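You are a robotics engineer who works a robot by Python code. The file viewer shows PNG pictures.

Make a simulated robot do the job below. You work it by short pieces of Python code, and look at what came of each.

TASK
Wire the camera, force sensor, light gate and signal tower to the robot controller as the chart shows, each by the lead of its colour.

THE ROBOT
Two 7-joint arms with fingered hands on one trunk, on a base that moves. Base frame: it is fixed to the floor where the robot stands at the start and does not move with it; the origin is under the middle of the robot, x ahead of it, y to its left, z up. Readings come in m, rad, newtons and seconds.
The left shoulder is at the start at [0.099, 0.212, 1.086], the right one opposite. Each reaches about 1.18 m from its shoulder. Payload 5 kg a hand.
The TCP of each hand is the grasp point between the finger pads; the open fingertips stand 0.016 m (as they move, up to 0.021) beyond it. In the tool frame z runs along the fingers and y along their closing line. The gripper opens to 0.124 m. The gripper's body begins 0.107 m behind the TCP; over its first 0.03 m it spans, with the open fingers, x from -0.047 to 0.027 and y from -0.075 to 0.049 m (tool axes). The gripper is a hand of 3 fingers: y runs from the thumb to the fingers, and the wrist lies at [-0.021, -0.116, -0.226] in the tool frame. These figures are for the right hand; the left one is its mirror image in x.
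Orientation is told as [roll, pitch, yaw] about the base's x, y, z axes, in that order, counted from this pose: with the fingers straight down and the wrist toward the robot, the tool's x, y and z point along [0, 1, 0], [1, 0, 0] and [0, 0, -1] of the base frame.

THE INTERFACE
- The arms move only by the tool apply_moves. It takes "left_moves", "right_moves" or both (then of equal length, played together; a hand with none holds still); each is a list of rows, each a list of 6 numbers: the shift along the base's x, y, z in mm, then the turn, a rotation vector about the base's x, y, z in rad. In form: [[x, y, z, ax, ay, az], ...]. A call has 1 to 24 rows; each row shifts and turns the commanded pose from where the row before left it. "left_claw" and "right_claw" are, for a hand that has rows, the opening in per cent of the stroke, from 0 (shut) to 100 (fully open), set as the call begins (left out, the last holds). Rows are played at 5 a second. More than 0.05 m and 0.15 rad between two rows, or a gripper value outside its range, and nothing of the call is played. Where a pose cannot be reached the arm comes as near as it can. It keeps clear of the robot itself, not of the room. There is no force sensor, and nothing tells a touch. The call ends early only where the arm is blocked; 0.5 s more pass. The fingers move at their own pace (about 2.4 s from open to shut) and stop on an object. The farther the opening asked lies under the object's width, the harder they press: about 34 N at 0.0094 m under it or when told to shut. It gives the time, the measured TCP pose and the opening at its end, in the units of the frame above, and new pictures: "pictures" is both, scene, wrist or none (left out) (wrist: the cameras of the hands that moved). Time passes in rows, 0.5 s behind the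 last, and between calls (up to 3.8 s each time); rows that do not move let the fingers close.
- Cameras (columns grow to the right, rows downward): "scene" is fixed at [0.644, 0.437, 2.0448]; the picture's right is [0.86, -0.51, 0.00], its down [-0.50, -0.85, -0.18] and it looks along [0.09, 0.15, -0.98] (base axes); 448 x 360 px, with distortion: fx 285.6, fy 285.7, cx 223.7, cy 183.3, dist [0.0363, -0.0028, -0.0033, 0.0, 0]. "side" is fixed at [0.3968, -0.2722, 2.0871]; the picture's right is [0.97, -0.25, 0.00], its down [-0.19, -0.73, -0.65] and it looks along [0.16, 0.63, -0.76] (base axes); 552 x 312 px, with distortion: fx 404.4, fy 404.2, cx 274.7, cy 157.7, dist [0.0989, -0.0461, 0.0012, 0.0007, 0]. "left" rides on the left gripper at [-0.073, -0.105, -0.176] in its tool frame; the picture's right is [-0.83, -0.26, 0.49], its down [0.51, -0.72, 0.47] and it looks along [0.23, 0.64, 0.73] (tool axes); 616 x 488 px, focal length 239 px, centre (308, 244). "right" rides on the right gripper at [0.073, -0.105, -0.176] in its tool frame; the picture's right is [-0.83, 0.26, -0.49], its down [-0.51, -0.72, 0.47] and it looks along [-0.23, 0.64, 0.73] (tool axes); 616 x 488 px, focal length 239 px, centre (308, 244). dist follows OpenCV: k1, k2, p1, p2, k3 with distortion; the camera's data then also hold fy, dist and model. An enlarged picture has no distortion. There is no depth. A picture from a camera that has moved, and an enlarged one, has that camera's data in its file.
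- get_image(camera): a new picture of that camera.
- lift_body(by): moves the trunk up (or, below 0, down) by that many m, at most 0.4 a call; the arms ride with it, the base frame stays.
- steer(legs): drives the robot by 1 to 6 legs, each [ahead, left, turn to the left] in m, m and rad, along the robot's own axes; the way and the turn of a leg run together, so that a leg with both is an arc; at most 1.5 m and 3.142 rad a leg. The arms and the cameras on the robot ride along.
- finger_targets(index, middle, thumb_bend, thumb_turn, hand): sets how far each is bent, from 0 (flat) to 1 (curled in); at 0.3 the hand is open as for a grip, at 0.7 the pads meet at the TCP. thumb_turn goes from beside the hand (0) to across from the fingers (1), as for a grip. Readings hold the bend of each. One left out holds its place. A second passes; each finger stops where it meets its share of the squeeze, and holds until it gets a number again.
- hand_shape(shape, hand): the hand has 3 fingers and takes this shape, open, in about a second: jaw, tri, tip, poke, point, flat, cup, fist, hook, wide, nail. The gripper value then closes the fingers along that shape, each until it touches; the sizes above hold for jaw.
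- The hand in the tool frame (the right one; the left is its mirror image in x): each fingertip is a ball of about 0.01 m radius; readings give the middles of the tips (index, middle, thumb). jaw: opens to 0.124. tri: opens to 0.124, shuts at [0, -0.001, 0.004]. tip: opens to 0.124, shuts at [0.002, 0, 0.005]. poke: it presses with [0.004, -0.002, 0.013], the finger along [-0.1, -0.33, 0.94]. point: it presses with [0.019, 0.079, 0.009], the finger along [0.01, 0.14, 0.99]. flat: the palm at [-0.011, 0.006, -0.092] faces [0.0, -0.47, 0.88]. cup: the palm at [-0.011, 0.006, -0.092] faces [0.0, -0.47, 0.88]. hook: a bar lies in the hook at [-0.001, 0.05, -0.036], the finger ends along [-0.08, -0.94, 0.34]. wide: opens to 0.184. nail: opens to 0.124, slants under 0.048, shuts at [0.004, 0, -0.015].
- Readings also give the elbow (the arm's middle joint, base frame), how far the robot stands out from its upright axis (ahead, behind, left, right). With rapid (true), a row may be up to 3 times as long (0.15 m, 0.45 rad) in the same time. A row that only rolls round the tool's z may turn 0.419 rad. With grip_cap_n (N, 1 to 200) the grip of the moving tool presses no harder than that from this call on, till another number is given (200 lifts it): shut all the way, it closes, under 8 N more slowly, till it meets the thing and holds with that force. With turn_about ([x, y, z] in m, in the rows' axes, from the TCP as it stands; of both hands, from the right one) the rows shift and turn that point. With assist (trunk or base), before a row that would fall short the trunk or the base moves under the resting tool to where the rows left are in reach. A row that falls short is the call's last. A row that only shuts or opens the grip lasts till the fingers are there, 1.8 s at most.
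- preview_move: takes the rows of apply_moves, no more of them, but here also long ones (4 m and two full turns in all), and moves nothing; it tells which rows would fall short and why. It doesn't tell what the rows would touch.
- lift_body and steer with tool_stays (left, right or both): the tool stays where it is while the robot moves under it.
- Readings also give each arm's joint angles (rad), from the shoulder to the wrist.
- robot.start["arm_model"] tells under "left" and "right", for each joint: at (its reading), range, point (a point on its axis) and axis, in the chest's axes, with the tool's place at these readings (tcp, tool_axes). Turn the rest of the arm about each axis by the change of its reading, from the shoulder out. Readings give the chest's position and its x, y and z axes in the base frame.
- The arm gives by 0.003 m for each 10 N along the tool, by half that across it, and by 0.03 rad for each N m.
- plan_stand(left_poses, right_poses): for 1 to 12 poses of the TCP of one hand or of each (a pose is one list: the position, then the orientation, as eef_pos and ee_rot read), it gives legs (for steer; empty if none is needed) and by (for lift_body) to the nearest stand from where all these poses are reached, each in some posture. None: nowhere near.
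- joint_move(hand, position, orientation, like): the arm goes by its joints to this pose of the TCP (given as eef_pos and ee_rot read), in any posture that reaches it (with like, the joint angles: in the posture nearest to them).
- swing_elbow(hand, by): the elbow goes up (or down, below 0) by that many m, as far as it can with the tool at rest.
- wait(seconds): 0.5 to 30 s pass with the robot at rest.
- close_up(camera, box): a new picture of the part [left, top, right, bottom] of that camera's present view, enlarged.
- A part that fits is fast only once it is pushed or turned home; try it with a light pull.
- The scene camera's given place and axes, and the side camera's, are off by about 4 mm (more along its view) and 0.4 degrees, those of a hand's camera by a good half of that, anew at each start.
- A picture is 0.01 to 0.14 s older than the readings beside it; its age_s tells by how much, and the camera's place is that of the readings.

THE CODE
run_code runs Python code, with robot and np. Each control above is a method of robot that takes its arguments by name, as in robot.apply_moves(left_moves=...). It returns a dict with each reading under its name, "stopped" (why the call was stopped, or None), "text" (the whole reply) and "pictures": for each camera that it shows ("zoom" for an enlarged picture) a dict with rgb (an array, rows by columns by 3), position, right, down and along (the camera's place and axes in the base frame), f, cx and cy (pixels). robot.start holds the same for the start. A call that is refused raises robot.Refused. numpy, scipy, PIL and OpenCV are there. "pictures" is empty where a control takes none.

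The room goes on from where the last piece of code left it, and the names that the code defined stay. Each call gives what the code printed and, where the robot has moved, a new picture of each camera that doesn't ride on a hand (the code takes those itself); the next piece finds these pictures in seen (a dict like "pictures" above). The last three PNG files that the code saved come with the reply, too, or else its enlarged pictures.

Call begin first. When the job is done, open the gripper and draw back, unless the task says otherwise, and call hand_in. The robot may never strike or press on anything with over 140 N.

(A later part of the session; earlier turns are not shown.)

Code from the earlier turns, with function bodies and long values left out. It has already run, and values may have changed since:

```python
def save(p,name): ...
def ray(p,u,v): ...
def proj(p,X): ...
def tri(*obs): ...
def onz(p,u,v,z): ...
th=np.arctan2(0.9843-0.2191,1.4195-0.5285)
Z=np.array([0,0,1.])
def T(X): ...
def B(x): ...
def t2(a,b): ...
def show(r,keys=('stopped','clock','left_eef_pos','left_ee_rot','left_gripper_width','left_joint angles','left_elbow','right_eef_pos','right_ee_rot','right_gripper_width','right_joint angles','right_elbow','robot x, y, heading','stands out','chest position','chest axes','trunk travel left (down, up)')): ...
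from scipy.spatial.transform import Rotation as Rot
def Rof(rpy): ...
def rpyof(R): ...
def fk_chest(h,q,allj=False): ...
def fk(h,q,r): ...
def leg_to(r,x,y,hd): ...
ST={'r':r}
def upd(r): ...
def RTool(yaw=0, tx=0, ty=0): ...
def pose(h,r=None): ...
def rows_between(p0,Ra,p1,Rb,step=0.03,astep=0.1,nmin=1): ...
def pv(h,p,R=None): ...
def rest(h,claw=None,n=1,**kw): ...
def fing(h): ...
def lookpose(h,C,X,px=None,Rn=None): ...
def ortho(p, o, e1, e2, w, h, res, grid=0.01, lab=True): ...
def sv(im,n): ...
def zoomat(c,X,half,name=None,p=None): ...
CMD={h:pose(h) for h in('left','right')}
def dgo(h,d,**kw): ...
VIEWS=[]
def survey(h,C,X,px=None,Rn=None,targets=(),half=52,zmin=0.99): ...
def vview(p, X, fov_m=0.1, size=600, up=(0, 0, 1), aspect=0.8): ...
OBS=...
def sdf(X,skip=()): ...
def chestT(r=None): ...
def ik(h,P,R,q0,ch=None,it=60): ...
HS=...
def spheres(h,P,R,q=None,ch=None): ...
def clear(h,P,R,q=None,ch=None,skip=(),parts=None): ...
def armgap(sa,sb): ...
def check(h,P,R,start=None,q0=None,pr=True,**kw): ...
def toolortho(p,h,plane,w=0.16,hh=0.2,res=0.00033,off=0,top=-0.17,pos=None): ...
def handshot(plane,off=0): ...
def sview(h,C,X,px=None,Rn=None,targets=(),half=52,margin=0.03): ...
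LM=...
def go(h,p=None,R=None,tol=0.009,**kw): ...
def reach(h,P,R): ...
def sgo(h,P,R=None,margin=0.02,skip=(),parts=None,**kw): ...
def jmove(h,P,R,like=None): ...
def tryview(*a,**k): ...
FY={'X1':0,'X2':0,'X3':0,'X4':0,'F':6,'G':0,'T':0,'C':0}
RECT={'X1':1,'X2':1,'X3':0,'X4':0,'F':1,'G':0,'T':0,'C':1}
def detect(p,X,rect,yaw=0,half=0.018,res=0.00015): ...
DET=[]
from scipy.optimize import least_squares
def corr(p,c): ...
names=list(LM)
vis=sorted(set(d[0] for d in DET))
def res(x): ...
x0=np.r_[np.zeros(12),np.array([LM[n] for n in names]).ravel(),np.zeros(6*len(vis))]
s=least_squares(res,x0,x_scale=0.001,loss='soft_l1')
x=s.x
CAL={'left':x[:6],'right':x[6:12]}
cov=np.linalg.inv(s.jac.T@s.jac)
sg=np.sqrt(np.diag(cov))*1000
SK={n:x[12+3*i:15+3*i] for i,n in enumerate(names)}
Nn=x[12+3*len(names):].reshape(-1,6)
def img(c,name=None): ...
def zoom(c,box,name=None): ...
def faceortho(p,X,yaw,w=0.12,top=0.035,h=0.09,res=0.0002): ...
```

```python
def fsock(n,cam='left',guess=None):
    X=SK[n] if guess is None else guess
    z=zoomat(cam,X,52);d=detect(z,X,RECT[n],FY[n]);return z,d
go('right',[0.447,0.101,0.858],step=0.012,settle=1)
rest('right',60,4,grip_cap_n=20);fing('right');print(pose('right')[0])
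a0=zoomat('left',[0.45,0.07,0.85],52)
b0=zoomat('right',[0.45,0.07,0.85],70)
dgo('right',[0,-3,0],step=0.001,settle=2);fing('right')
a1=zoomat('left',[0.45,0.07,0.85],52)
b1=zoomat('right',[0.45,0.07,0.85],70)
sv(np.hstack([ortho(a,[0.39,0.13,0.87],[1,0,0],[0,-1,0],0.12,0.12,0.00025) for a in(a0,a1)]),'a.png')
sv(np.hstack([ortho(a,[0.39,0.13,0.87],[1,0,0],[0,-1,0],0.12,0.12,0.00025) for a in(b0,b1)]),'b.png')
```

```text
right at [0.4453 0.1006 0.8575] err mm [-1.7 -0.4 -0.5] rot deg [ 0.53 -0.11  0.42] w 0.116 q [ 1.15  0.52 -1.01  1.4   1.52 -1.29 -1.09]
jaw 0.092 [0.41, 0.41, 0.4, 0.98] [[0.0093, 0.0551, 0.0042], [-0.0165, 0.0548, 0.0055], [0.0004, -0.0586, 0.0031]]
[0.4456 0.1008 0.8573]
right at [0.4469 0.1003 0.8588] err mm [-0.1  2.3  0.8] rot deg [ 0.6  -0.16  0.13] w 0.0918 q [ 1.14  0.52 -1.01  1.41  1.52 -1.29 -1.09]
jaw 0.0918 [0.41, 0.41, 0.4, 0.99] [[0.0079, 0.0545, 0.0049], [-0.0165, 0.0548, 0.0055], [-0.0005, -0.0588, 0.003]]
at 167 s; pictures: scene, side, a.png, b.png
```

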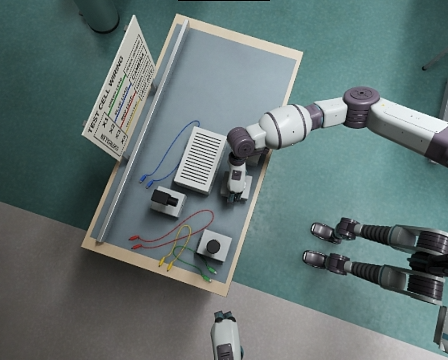

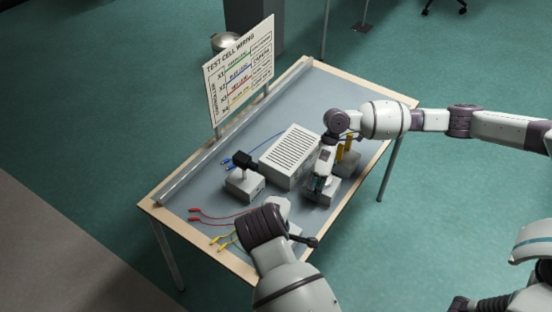

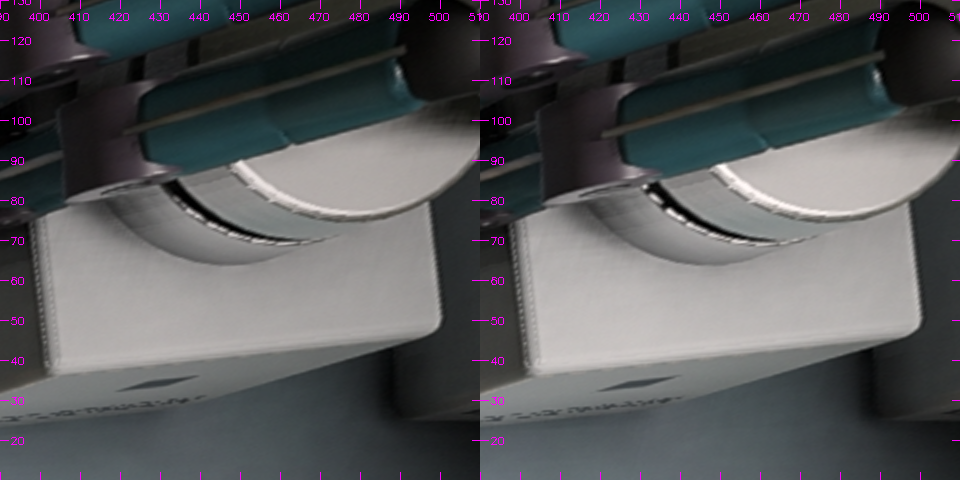

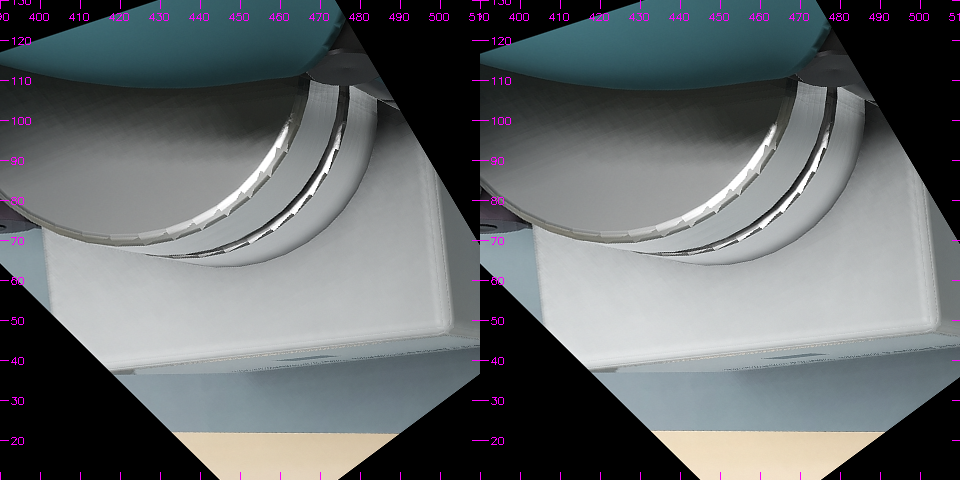

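```python
rest('right',50,3,grip_cap_n=30);fing('right')
ims=[ortho(a0,[0.44,0.08,0.87],[1,0,0],[0,-1,0],0.07,0.07,0.00025)]
for d in ([0,-1,2],[0,-1,2],[0,-1,1]):
    dgo('right',d,step=0.001,settle=2);fing('right')
    ims.append(ortho(zoomat('left',[0.45,0.07,0.85],52),[0.44,0.08,0.87],[1,0,0],[0,-1,0],0.07,0.07,0.00025))
sv(np.hstack(ims),'a.png')
```

```text
jaw 0.0922 [0.41, 0.41, 0.41, 0.99] [[0.0079, 0.0545, 0.0049], [-0.0165, 0.0548, 0.0055], [-0.0005, -0.0588, 0.003]]
right at [0.4467 0.0985 0.8586] err mm [-0.3  1.5 -1.4] rot deg [ 0.48 -0.12  0.02] w 0.0926 q [ 1.14  0.53 -1.    1.42  1.52 -1.29 -1.08]
jaw 0.0926 [0.41, 0.4, 0.41, 0.99] [[0.0079, 0.0545, 0.0049], [-0.0169, 0.056, 0.0054], [-0.0005, -0.0588, 0.003]]
right at [0.4462 0.0985 0.859 ] err mm [-0.8  2.5 -3. ] rot deg [ 0.6  -0.16  0.31] w 0.0927 q [ 1.14  0.53 -1.    1.42  1.52 -1.29 -1.08]
jaw 0.0927 [0.41, 0.4, 0.41, 0.99] [[0.0079, 0.0545, 0.0049], [-0.0165, 0.0559, 0.005], [-0.0005, -0.0588, 0.003]]
right at [0.4475 0.0962 0.8586] err mm [ 0.5  1.2 -4.4] rot deg [ 0.6  -0.16  0.31] w 0.0928 q [ 1.14  0.53 -1.    1.43  1.52 -1.29 -1.08]
jaw 0.0928 [0.41, 0.4, 0.41, 0.99] [[0.0079, 0.0545, 0.0049], [-0.0166, 0.0558, 0.005], [0.0001, -0.059, 0.0046]]
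at 171 s; pictures: scene, side, a.png
```

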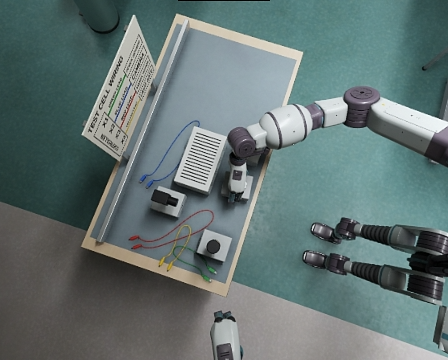

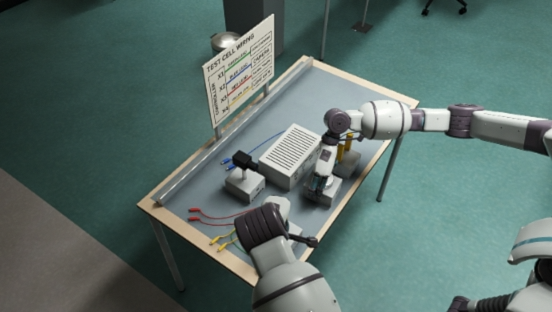

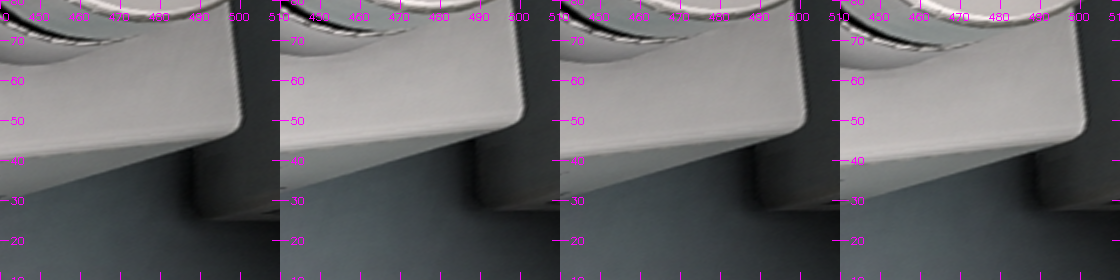

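```python
for k in (0.33,0.66,1.0):
    go('right',[0.447,0.095-0.034*k,0.863],RTool(96.8-6.8*k),step=0.002,astep=0.01,settle=1);fing('right')
dgo('right',[0,0,-5],step=0.002,settle=1)
z=zoomat('left',[0.47,0.08,0.85],80)
sv(ortho(z,[0.38,0.2,0.87],[1,0,0],[0,-1,0],0.22,0.22,0.0004),'a.png')
```

```text
right at [0.4462 0.0858 0.8586] err mm [-0.8  2.  -4.4] rot deg [ 0.13 -0.22  0.31] w 0.0929 q [ 1.12  0.55 -1.    1.47  1.5  -1.27 -1.02]
jaw 0.0929 [0.41, 0.41, 0.41, 0.99] [[0.0079, 0.0545, 0.0049], [-0.0166, 0.0558, 0.005], [0.0001, -0.059, 0.0046]]
right at [0.4466 0.0746 0.859 ] err mm [-0.4  2.1 -4. ] rot deg [ 0.24 -0.28  0.27] w 0.0929 q [ 1.1   0.57 -1.    1.53  1.48 -1.24 -0.96]
jaw 0.0929 [0.41, 0.41, 0.41, 0.99] [[0.0079, 0.0545, 0.0049], [-0.0166, 0.0558, 0.005], [-0.0003, -0.0586, 0.0029]]
right at [0.446  0.0639 0.8596] err mm [-1.   2.9 -3.4] rot deg [ 0.4  -0.28  0.46] w 0.0929 q [ 1.08  0.6  -1.    1.58  1.45 -1.22 -0.9 ]
jaw 0.0929 [0.41, 0.41, 0.41, 0.99] [[0.0075, 0.0553, 0.0048], [-0.0164, 0.0548, 0.0049], [0.0004, -0.059, 0.0043]]
right at [0.4461 0.0636 0.8593] err mm [-0.9  2.6  1.3] rot deg [ 0.46 -0.23  0.4 ] w 0.0928 q [ 1.08  0.6  -1.    1.58  1.45 -1.22 -0.9 ]
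at 177 s; pictures: scene, side, a.png
```

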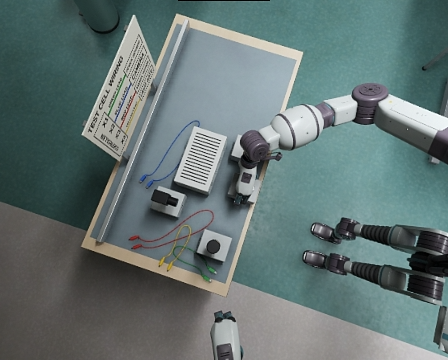

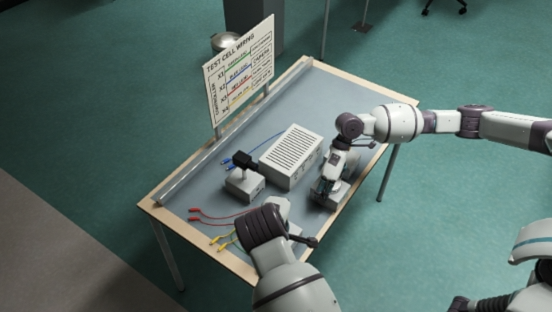

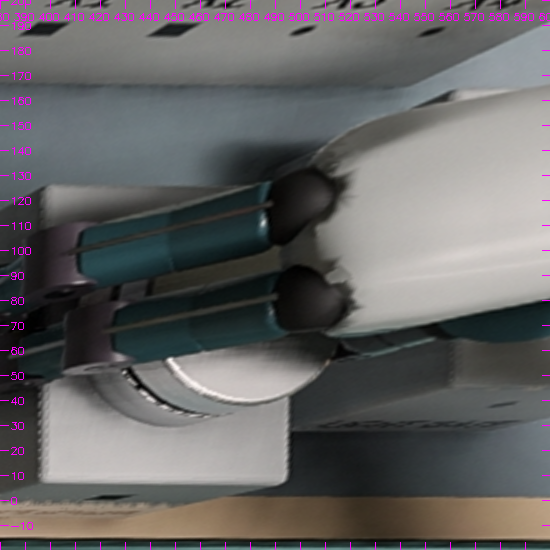

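```python
rest('right',100,3,grip_cap_n=200)
go('right',[0.446,0.062,1.02],step=0.015)
def setforce(u,v,yw=0):
    OBS['force']=('box',[u,v,0.835],[0.048,0.059,0.035],yw);OBS['disc']=('cyl',[u,v,0.888],0.037,0.02)
def setgate(u,v,yw=0):
    OBS['gate']=('box',[u,v,0.835],[0.048,0.059,0.035],yw);OBS['post1']=('box',[u-0.0355,v,0.915],[0.009,0.012,0.045],0);OBS['post2']=('box',[u+0.0355,v,0.915],[0.009,0.012,0.045],0)
setforce(0.447,0.0665)
Rg=RTool(90,ty=-32);print(Rg)
sgo('right',[0.612,-0.03,1.02],Rg)
sgo('right',[0.612,0.02,0.935],Rg,margin=0.005,settle=1)
img('right','a.png')
save(vview(zoomat('left',[0.61,0.06,0.9],70),[0.61,0.06,0.9],0.25,700),'b.png')
```

```text
right at [0.4464 0.0611 1.0209] err mm [ 0.4 -0.9  0.9] rot deg [ 0.46 -0.28  0.4 ] w 0.1174 q [ 1.25  0.63 -0.94  1.71  1.54 -1.37 -0.72]
[[-0.     -1.      0.    ]
 [-0.848   0.      0.5299]
 [-0.5299  0.     -0.848 ]]
right at [ 0.6098 -0.0319  1.0223] err mm [-2.2 -1.9  2.3] rot deg [ 0.31 -0.17  0.06] w 0.1174 q [ 0.87  1.22 -0.76  2.23  1.37 -0.83 -0.95]
right at [0.6097 0.0184 0.9354] err mm [-2.3 -1.6  0.4] rot deg [ 0.31 -0.17  0.06] w 0.1174 q [ 0.83  1.09 -0.82  2.04  1.33 -0.78 -1.09]
at 189 s; pictures: scene, side, a.png, b.png
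```

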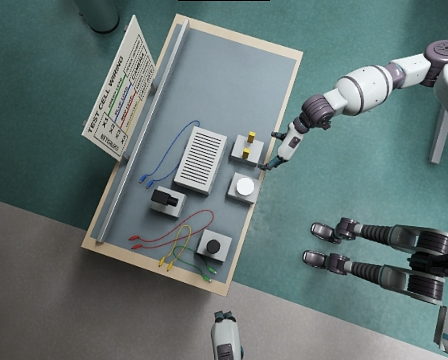

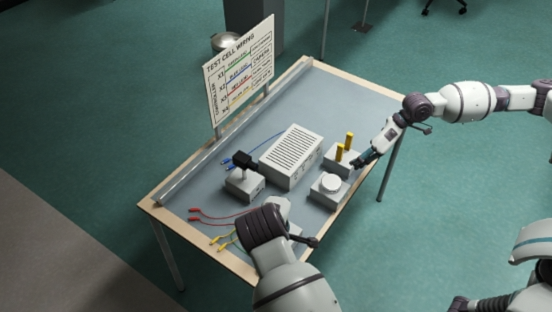

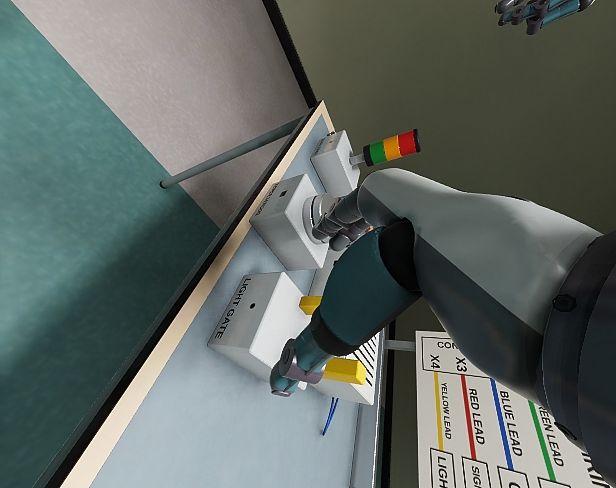

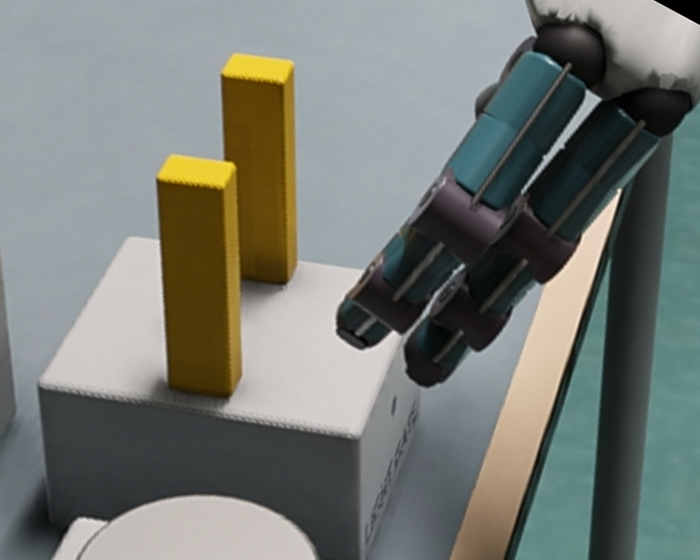

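```python
go('right',[0.6135,0.075,0.848],step=0.012,settle=1)
rest('right',50,4,grip_cap_n=30);fing('right')
dgo('right',[0,-3,3],step=0.001)
for k in range(2):
    dgo('right',[0,-17.5,0],step=0.002,settle=1);fing('right')
dgo('right',[0,2,-3],step=0.002,settle=1)
rest('right',100,3,grip_cap_n=200)
go('right',[0.6135,-0.03,0.96],step=0.015,settle=1)
p=img('right','a.png')
z=zoomat('left',[0.55,0.08,0.85],80)
sv(ortho(z,[0.38,0.2,0.87],[1,0,0],[0,-1,0],0.3,0.22,0.0004),'b.png')
```

```text
right at [0.611  0.0734 0.8493] err mm [-2.5 -1.6  1.3] rot deg [ 0.26 -0.17  0.06] w 0.1174 q [ 0.82  0.95 -0.86  1.8   1.36 -0.74 -1.28]
jaw 0.1033 [0.36, 0.4, 0.36, 0.98] [[0.0084, 0.0607, 0.0059], [-0.0161, 0.0572, 0.0047], [-0.0005, -0.0587, 0.0042]]
right at [0.6127 0.072  0.8498] err mm [-0.8 -0.  -1.2] rot deg [ 0.09 -0.17 -0.06] w 0.1057 q [ 0.82  0.95 -0.86  1.81  1.36 -0.74 -1.27]
right at [0.6132 0.0566 0.8504] err mm [-0.3  2.1 -0.6] rot deg [ 0.26  0.11 -0.23] w 0.1062 q [ 0.81  0.98 -0.87  1.85  1.34 -0.71 -1.25]
jaw 0.1062 [0.35, 0.39, 0.35, 0.99] [[0.0074, 0.0614, 0.0066], [-0.0151, 0.0568, 0.0045], [-0.0007, -0.0606, 0.0052]]
right at [0.6128 0.0383 0.85  ] err mm [-0.7  1.3 -1. ] rot deg [ 0.03 -0.   -0.06] w 0.1061 q [ 0.78  1.01 -0.87  1.89  1.33 -0.7  -1.22]
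jaw 0.1061 [0.35, 0.39, 0.35, 0.99] [[0.0074, 0.0614, 0.0066], [-0.0155, 0.0569, 0.005], [-0.0007, -0.0598, 0.0053]]
right at [0.6127 0.0382 0.8498] err mm [-0.8 -0.8  1.8] rot deg [ 0.03 -0.   -0.06] w 0.106 q [ 0.78  1.01 -0.87  1.89  1.33 -0.7  -1.22]
right at [ 0.6118 -0.0319  0.9583] err mm [-1.7 -1.9 -1.7] rot deg [ 0.2  -0.17 -0.06] w 0.1149 q [ 0.78  1.19 -0.79  2.18  1.31 -0.75 -1.01]
at 206 s; pictures: scene, side, a.png, b.png
```

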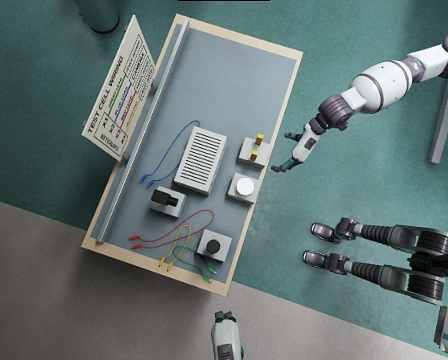

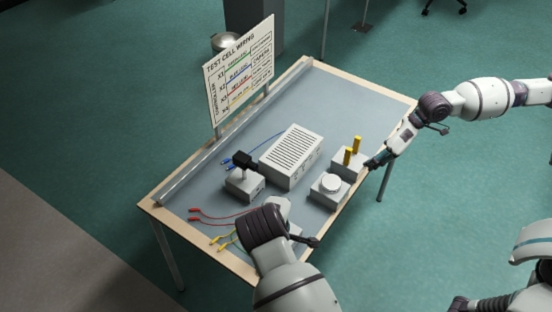

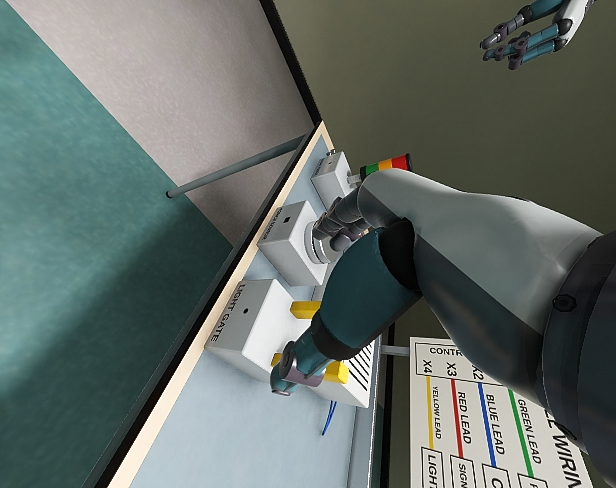

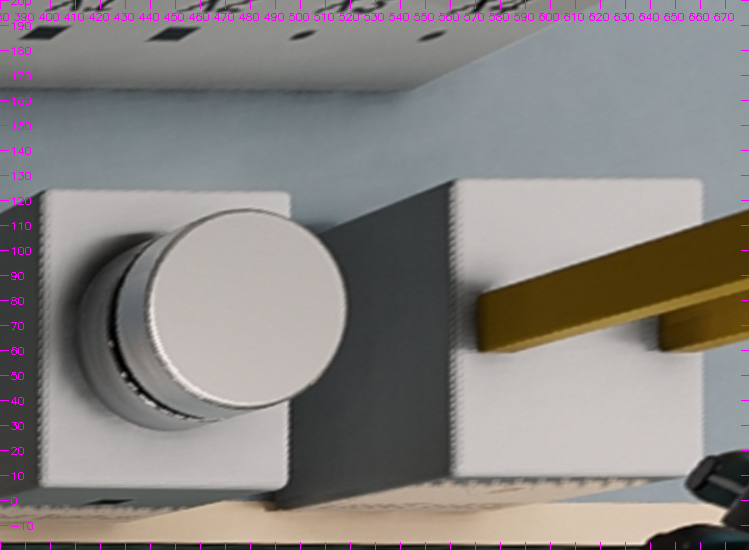

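```python
setforce(0.447,0.065);setgate(0.612,0.0685)
upd(robot.hand_shape(shape='tip',hand='right'));rest('right',10,1)
sgo('right',[0.62,-0.03,1.12],RTool(90))
v=tryview('left',[0.03,0.2,1.2],[0.11,0.26,0.8],(430,280),RTool(-60),targets=[[0.09,0.25,0.8],[0.17,0.25,0.8],[0.09,0.43,0.8]],half=55)
sv(np.hstack([ortho(v['z'][0],[0.05,0.30,0.804],[1,0,0],[0,-1,0],0.1,0.11,0.0002),ortho(v['z'][1],[0.125,0.30,0.804],[1,0,0],[0,-1,0],0.11,0.11,0.0002)]),'a.png')
v=tryview('right',[0.52,0.36,1.2],[0.35,0.48,0.8],(190,260),RTool(90),targets=[[0.345,0.48,0.806]],half=52)
sv(ortho(v['full'],[0.2,0.56,0.803],[1,0,0],[0,-1,0],0.5,0.3,0.0006,grid=0.02),'b.png')
save(vview(v['z'][0],[0.345,0.48,0.806],0.12,700),'c.png')
```

```text
right at [ 0.6206 -0.033   1.1205] err mm [ 0.6 -3.   0.5] rot deg [0.17 0.17 0.34] w 0.011 q [ 1.21  1.03 -0.76  1.96  1.83 -1.46 -0.78]
left at [0.0486 0.3249 1.0234] err mm [-2.7  0.2 -1.5] rot deg [-0.16 -0.05  0.15] w 0.0116 q [ 1.48  0.63 -0.94  0.94  1.4  -1.26 -0.87]
skip clearance (0.0257, 'chart', 'mid') (0.281, 'palm', 'palm')
Traceback (most recent call last):
  File "code35", line 8, in <module>
    sv(ortho(v['full'],[0.2,0.56,0.803],[1,0,0],[0,-1,0],0.5,0.3,0.0006,grid=0.02),'b.png')
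             ~^^^^^^^^
TypeError: 'NoneType' object is not subscriptable
at 217 s; pictures: scene, side, a.png
```

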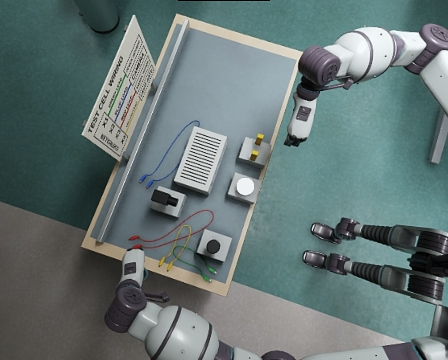

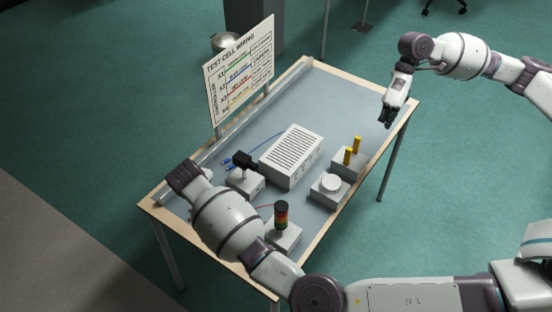

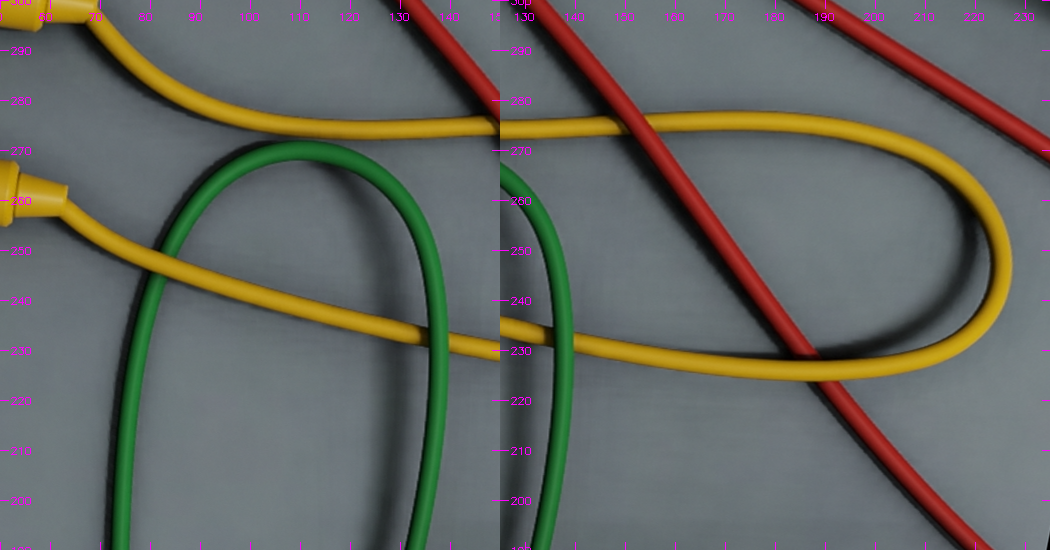

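```python
sv(ortho(VIEWS[-1]['z'][2],[0.04,0.48,0.8065],[1,0,0],[0,-1,0],0.1,0.1,0.0002),'a.png')
sgo('left',[0.0,0.1,1.15])
v=tryview('right',[0.48,0.32,1.22],[0.35,0.48,0.8],(190,260),RTool(90),targets=[[0.345,0.48,0.806]],half=52)
sv(ortho(v['full'],[0.2,0.56,0.803],[1,0,0],[0,-1,0],0.5,0.3,0.0006,grid=0.02),'b.png')
save(vview(v['z'][0],[0.345,0.48,0.806],0.12,700),'c.png')
```

```text
left at [-0.0038  0.0992  1.1468] err mm [-3.8 -0.8 -3.2] rot deg [0.14 0.01 0.06] w 0.0116 q [ 1.37  1.15 -0.86  1.74  1.57 -1.34 -0.53]
skip right hand would fall short: row 11 (row 11: the arm is stretched; short by 0.038 m and 0.035 rad; the last pose is in reach with the trunk moved by -0.1 m; with assist the robot looks for a place from which the rows are in reach)
right fingertips at the last pose, as now bent (base frame): [[0.519,
Traceback (most recent call last):
  File "code36", line 5, in <module>
    sv(ortho(v['full'],[0.2,0.56,0.803],[1,0,0],[0,-1,0],0.5,0.3,0.0006,grid=0.02),'b.png')
             ~^^^^^^^^
TypeError: 'NoneType' object is not subscriptable
at 219 s; pictures: scene, side, a.png
```

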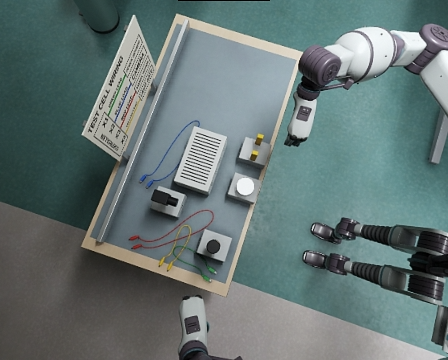

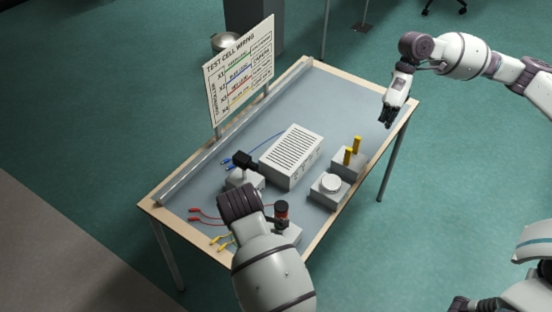

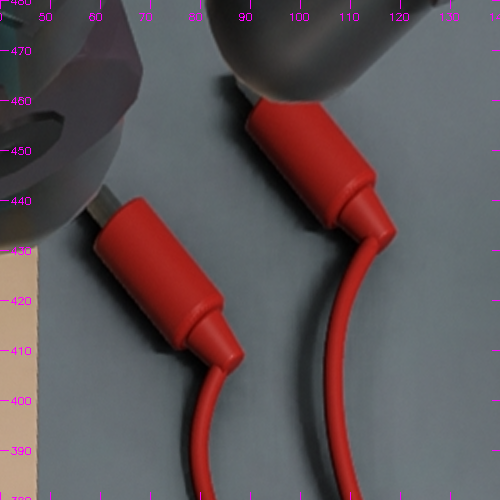

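```python
def drive(u,v,hd=90):
    p=B([u,v,0]);r=upd(robot.steer(legs=[leg_to(ST['r'],p[0],p[1],th+np.radians(hd))]))
    upd(robot.wait(seconds=0.5))
    for h in CMD: CMD[h]=pose(h)
    X,Y,H=r['robot x, y, heading'];print('drive',r['stopped'],T([X,Y,0]),np.degrees(H-th))
drive(0.36,-0.47)
v=tryview('right',[0.48,0.32,1.22],[0.35,0.48,0.8],(190,260),RTool(90),targets=[[0.345,0.48,0.806]],half=52)
sv(ortho(v['full'],[0.2,0.56,0.803],[1,0,0],[0,-1,0],0.5,0.3,0.0006,grid=0.02),'b.png')
save(vview(v['z'][0],[0.345,0.48,0.806],0.12,700),'c.png')
```

```text
drive None [ 0.357  -0.4708  0.    ] 90.32182731472516
right at [0.4179 0.4784 1.0845] err mm [ 1.3 -0.3 -1. ] rot deg [-0.02 -0.04  0.42] w 0.011 q [ 1.5   0.36 -0.96  1.12  1.2  -1.15 -0.96]
at 225 s; pictures: scene, side, b.png, c.png
```

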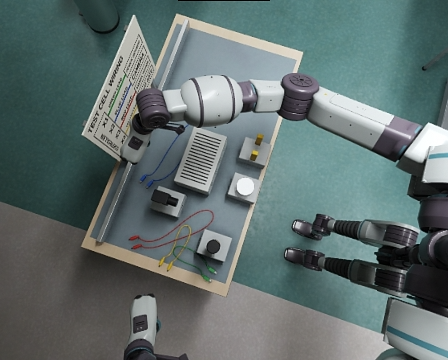

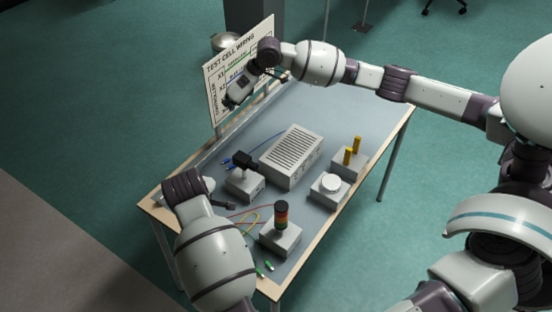

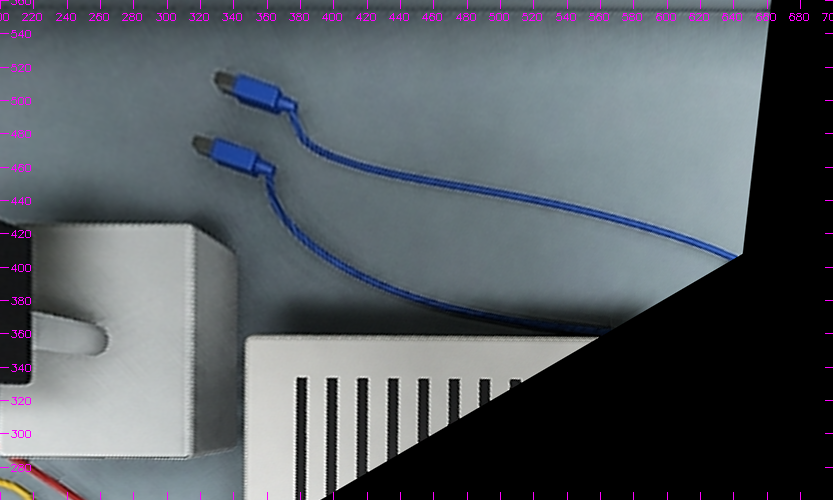

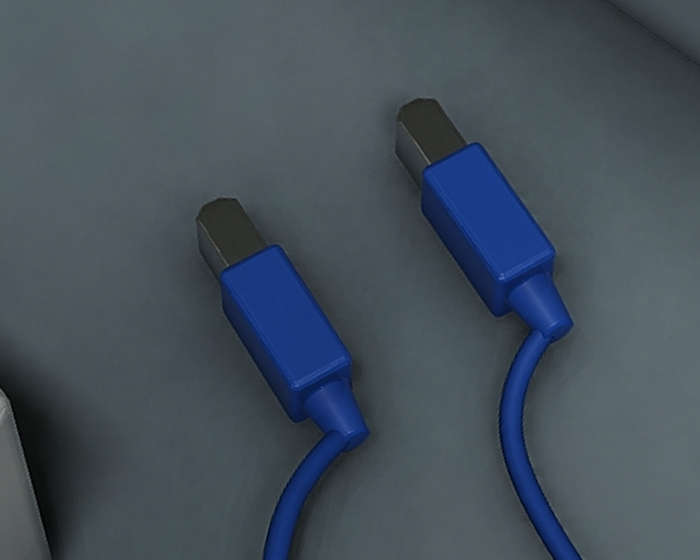

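```python
vb=VIEWS[-1]
i1=ortho(VIEWS[5]['cf'],[0.22,0.33,1.0],[1,0,0],[0,0,-1],0.15,0.2,0.0004)
i2=ortho(vb['full'],[0.31,0.27,1.0],[0,1,0],[0,0,-1],0.16,0.2,0.0004)
i3=ortho(VIEWS[-2]['full'],[0.272,0.27,1.0],[0,1,0],[0,0,-1],0.16,0.2,0.0004)
sv(np.hstack([i1,i2,i3]),'a.png')
sv(np.hstack([ortho(VIEWS[2]['cz'][0],[0.025,0.125,0.8155],[1,0,0],[0,-1,0],0.075,0.07,0.000125),ortho(vb['z'][0],[0.31,0.52,0.8155],[1,0,0],[0,-1,0],0.075,0.07,0.000125)]),'b.png')
sv(np.hstack([ortho(VIEWS[3]['cz'][0],[0.025,0.14,0.8155],[1,0,0],[0,-1,0],0.075,0.11,0.0002),ortho(VIEWS[3]['cz'][0],[0.025,0.14,0.8155],[1,0,0],[0,-1,0],0.075,0.11,0.0002)]),'c.png')
```

```text
at 225 s; pictures: a.png, b.png, c.png
```

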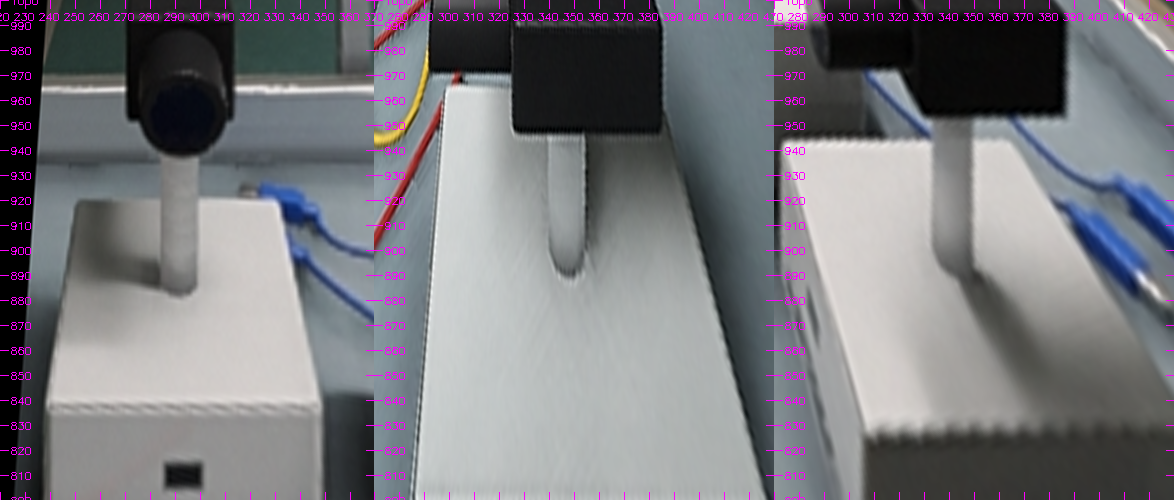

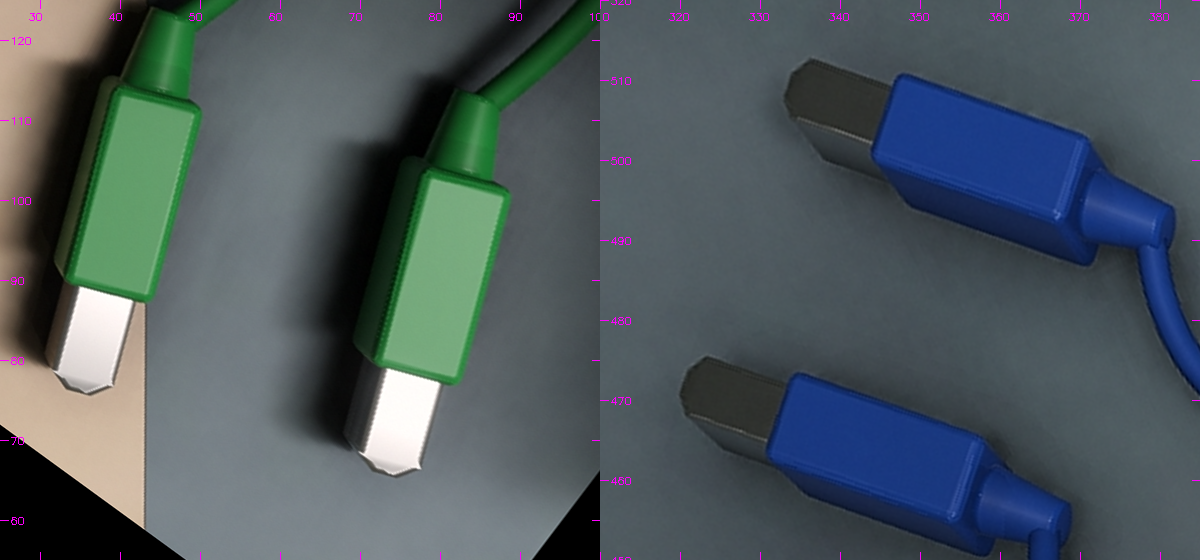

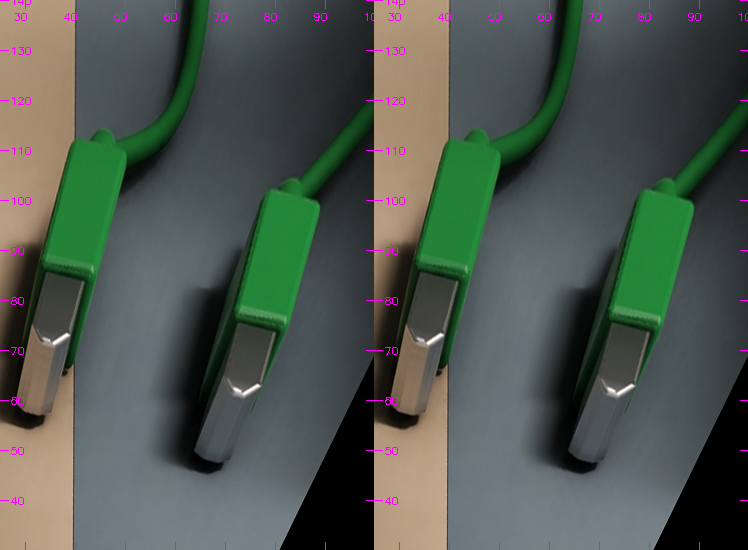

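```python
OBS['camhead']=('box',[0.2915,0.338,0.97],[0.022,0.048,0.023],0);OBS['campole']=('cyl',[0.2915,0.35,0.91],0.008,0.04)
OBS['cam']=('box',[0.2915,0.350,0.835],[0.048,0.059,0.035],0);OBS['tower']=('box',[0.182,0.1086,0.835],[0.048,0.059,0.035],0);OBS['col']=('cyl',[0.182,0.1086,0.945],0.025,0.075)
def sethand(w=0.013):
    global HS
    d=(w-0.013)/2
    HS=[([0,-0.0172-d,0.004],0.0105,'tips'),([0.003,0.016+d,0.005],0.0105,'tips'),([0,-0.032-0.85*d,-0.017],0.0145,'thumb1'),([0,-0.039-0.7*d,-0.038],0.012,'thumb2'),([0.002,-0.045-0.5*d,-0.059],0.017,'thumb3'),([0.008,-0.04-0.3*d,-0.088],0.023,'thumb4'),
    ([0.006,0.025+0.85*d,-0.008],0.013,'idx1'),([0.009,0.036+0.55*d,-0.037],0.0145,'idx2'),([0.013,0.036+0.3*d,-0.068],0.012,'idx3'),([0.017,0.037,-0.1],0.014,'idx4'),
    ([-0.017,0.036,-0.035],0.0145,'mid'),([-0.015,0.002,-0.036],0.013,'mid'),([-0.016,0.036,-0.068],0.012,'mid'),([-0.02,0.034,-0.1],0.018,'mid'),
    ([-0.003,0.0,-0.122],0.034,'palm'),([-0.005,-0.04,-0.14],0.038,'palm'),([-0.012,-0.08,-0.18],0.036,'palm'),([-0.021,-0.116,-0.226],0.055,'wrist'),([0.075,-0.108,-0.18],0.02,'cam'),([0.045,-0.125,-0.21],0.018,'cam')]
sethand(0.022)
def dirv(phi): return np.array([np.cos(np.radians(phi)),np.sin(np.radians(phi)),0])
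def gripR(h,phi,tilt,roll=0,flip=False):
    s=1 if (h=='left')!=flip else -1      # plug points along s * tool x
    R=RTool(phi-180 if s>0 else phi,ty=s*tilt)
    return Rot.from_rotvec(dirv(phi)*np.radians(roll)).as_matrix()@R
def pinch(h): return np.array([0.0015*(1 if h=='right' else -1),-0.0005,0.0045])
def gripP(h,X,R): return np.array(X)-R@pinch(h)
QN={'left':[1.3,0.6,-0.9,1.6,1.3,-1.3,-0.3],'right':[1.3,0.6,-0.9,1.6,1.3,-1.3,-0.3]}
def evalg(h,X,phi,tilt,roll=0,flip=False,skip=('table',)):
    R=gripR(h,phi,tilt,roll,flip);P=gripP(h,X,R);q,e=ik(h,P,R,QN[h],it=150)
    print(h,'flip' if flip else 'norm',phi,tilt,roll,clear(h,P,R,q,skip=skip),'e %.3f'%e,q.round(2));return P,R
for X in([0.351,0.461,0.811],[0.364,0.4995,0.811]):
    for t in(20,25,30):
        for ro in(0,10):
            evalg('left',X,161,t,ro)
sv(np.zeros((8,8,3),np.uint8),'a.png')
```

```text
left norm 161 20 0 (-0.0198, 'camhead', 'fore') e 0.000 [ 1.26  0.14 -1.11  0.93  0.32 -1.01  0.42]
left norm 161 20 10 (0.0027, 'camhead', 'fore') e 0.000 [ 1.36  0.04 -1.16  0.71  0.51 -1.07  0.28]
left norm 161 25 0 (-0.0163, 'camhead', 'fore') e 0.000 [ 1.26  0.12 -1.14  0.92  0.25 -1.05  0.44]
left norm 161 25 10 (0.0063, 'camhead', 'fore') e 0.000 [ 1.36  0.03 -1.19  0.71  0.44 -1.09  0.29]
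left norm 161 30 0 (-0.009, 'camhead', 'fore') e 0.000 [ 1.27  0.09 -1.17  0.91  0.17 -1.08  0.46]
left norm 161 30 10 (0.0073, 'cam', 'thumb1') e 0.000 [ 1.36  0.01 -1.22  0.7   0.37 -1.11  0.31]
left norm 161 20 0 (-0.0118, 'rail', 'mid') e 0.000 [ 1.33  0.02 -1.1   0.67  0.36 -0.9   0.36]
left norm 161 20 10 (-0.0184, 'rail', 'mid') e 0.002 [ 1.48 -0.2  -1.11  0.16  0.6  -0.84  0.08]
left norm 161 25 0 (-0.0105, 'rail', 'mid') e 0.000 [ 1.33 -0.   -1.13  0.66  0.28 -0.92  0.39]
left norm 161 25 10 (-0.0172, 'rail', 'mid') e 0.003 [ 1.47 -0.22 -1.15  0.16  0.52 -0.84  0.12]
left norm 161 30 0 (-0.0093, 'rail', 'mid') e 0.000 [ 1.33 -0.03 -1.17  0.63  0.2  -0.95  0.41]
left norm 161 30 10 (-0.0159, 'rail', 'mid') e 0.003 [ 1.46 -0.24 -1.18  0.16  0.44 -0.86  0.16]
at 225 s; pictures: a.png
```

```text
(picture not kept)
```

```python
OBS['rail']=('box',[0.585,0.563,0.83],[0.56,0.011,0.03],0)
sgo('right',[0.62,0.1,1.14])
sgo('right',[0.72,-0.02,1.14],RTool(90))
evalg('left',[0.107,0.444,0.811],131,22)
sethand(0.013)
for n in('X1','X2','X3','X4'):
    for back in(0.034,0.020):
        for h in('left','right'): print(n,back,end=' ');evalg(h,SK[n]+[0,-back,0.003],90,24)
for n in('T','C'):
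    for h in('left','right'): print(n,end=' ');evalg(h,SK[n]+[0,-0.02,0.003],90,24)
sv(np.zeros((8,8,3),np.uint8),'a.png')
```

```text
right at [0.6241 0.0998 1.1399] err mm [ 4.1 -0.2 -0.1] rot deg [-0.02 -0.04  0.42] w 0.011 q [ 1.16  1.28 -0.74  2.27  1.45 -1.11 -0.63]
right at [ 0.7197 -0.0223  1.1412] err mm [-0.3 -2.3  1.2] rot deg [0.17 0.23 0.23] w 0.011 q [ 1.05  1.55 -0.7   2.13  2.15 -1.29 -1.06]
left norm 131 22 0 (0.0678, 'rail', 'mid') e 0.000 [ 1.15  0.56 -0.94  1.12  0.96 -0.76 -0.58]
X1 0.034 left norm 90 24 0 (-0.0058, 'col', 'fore') e 0.000 [ 1.02  0.55 -1.12  1.84  0.88 -0.94 -0.62]
X1 0.034 right norm 90 24 0 (0.009, 'disc', 'thumb4') e 0.000 [ 0.94  0.76 -1.02  1.9   1.06 -0.88 -0.81]
X1 0.02 left norm 90 24 0 (-0.0109, 'col', 'fore') e 0.000 [ 1.03  0.53 -1.12  1.81  0.9  -0.93 -0.64]
X1 0.02 right norm 90 24 0 (0.0048, 'ctl', 'mid') e 0.000 [ 0.96  0.74 -1.02  1.86  1.09 -0.89 -0.83]
X2 0.034 left norm 90 24 0 (0.0043, 'col', 'fore') e 0.000 [ 1.05  0.45 -1.17  1.8   0.82 -0.95 -0.55]
X2 0.034 right norm 90 24 0 (0.0086, 'force', 'idx2') e 0.000 [ 0.91  0.84 -0.97  1.9   1.16 -0.86 -0.91]
X2 0.02 left norm 90 24 0 (-0.0028, 'col', 'fore') e 0.000 [ 1.06  0.44 -1.16  1.76  0.84 -0.95 -0.58]
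X2 0.02 right norm 90 24 0 (0.0048, 'ctl', 'mid') e 0.000 [ 0.93  0.83 -0.97  1.87  1.18 -0.86 -0.94]
X3 0.034 left norm 90 24 0 (0.0056, 'gate', 'idx2') e 0.000 [ 1.08  0.35 -1.21  1.74  0.77 -0.96 -0.49]
X3 0.034 right norm 90 24 0 (0.0021, 'post1', 'palm') e 0.000 [ 0.88  0.93 -0.93  1.89  1.28 -0.83 -1.03]
X3 0.02 left norm 90 24 0 (0.0042, 'ctl', 'mid') e 0.000 [ 1.09  0.34 -1.2   1.7   0.79 -0.95 -0.52]
X3 0.02 right norm 90 24 0 (0.0049, 'ctl', 'mid') e 0.000 [ 0.89  0.91 -0.93  1.86  1.29 -0.84 -1.05]
X4 0.034 left norm 90 24 0 (0.0041, 'post1', 'palm') e 0.000 [ 1.1   0.25 -1.25  1.66  0.73 -0.97 -0.44]
X4 0.034 right norm 90 24 0 (0.0041, 'post1', 'palm') e 0.000 [ 0.84  1.   -0.89  1.87  1.4  -0.82 -1.16]
X4 0.02 left norm 90 24 0 (0.0042, 'ctl', 'mid') e 0.000 [ 1.11  0.24 -1.24  1.63  0.75 -0.95 -0.47]
X4 0.02 right norm 90 24 0 (0.0049, 'ctl', 'mid') e 0.000 [ 0.86  0.98 -0.88  1.83  1.41 -0.83 -1.18]
T left norm 90 24 0 (0.0083, 'tower', 'tips') e 0.000 [ 0.7   1.13 -0.94  2.2   1.09 -0.71 -0.82]
T right norm 90 24 0 (0.0083, 'tower', 'tips') e 0.000 [ 0.97  0.4  -1.29  2.03  0.53 -1.08 -0.25]
C left norm 90 24 0 (-0.0245, 'col', 'cam') e 0.000 [ 1.05  0.64 -1.    1.61  1.22 -0.9  -1.02]
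C right norm 90 24 0 (0.0082, 'cam', 'tips') e 0.000 [ 1.11  0.44 -1.09  1.55  1.04 -0.91 -0.82]
at 230 s; pictures: scene, side, a.png
```

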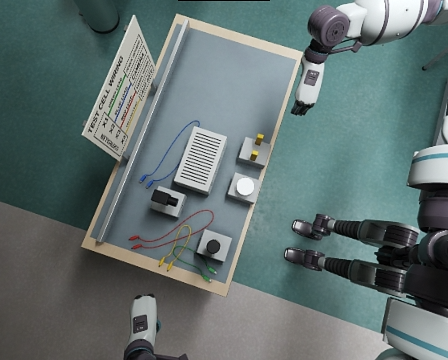

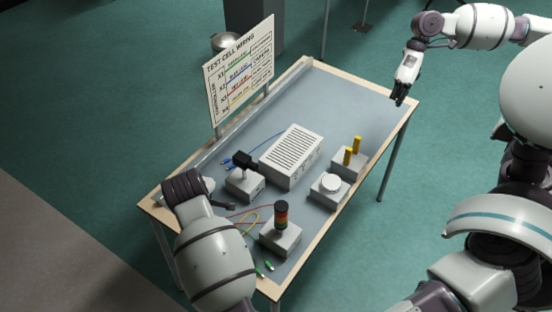

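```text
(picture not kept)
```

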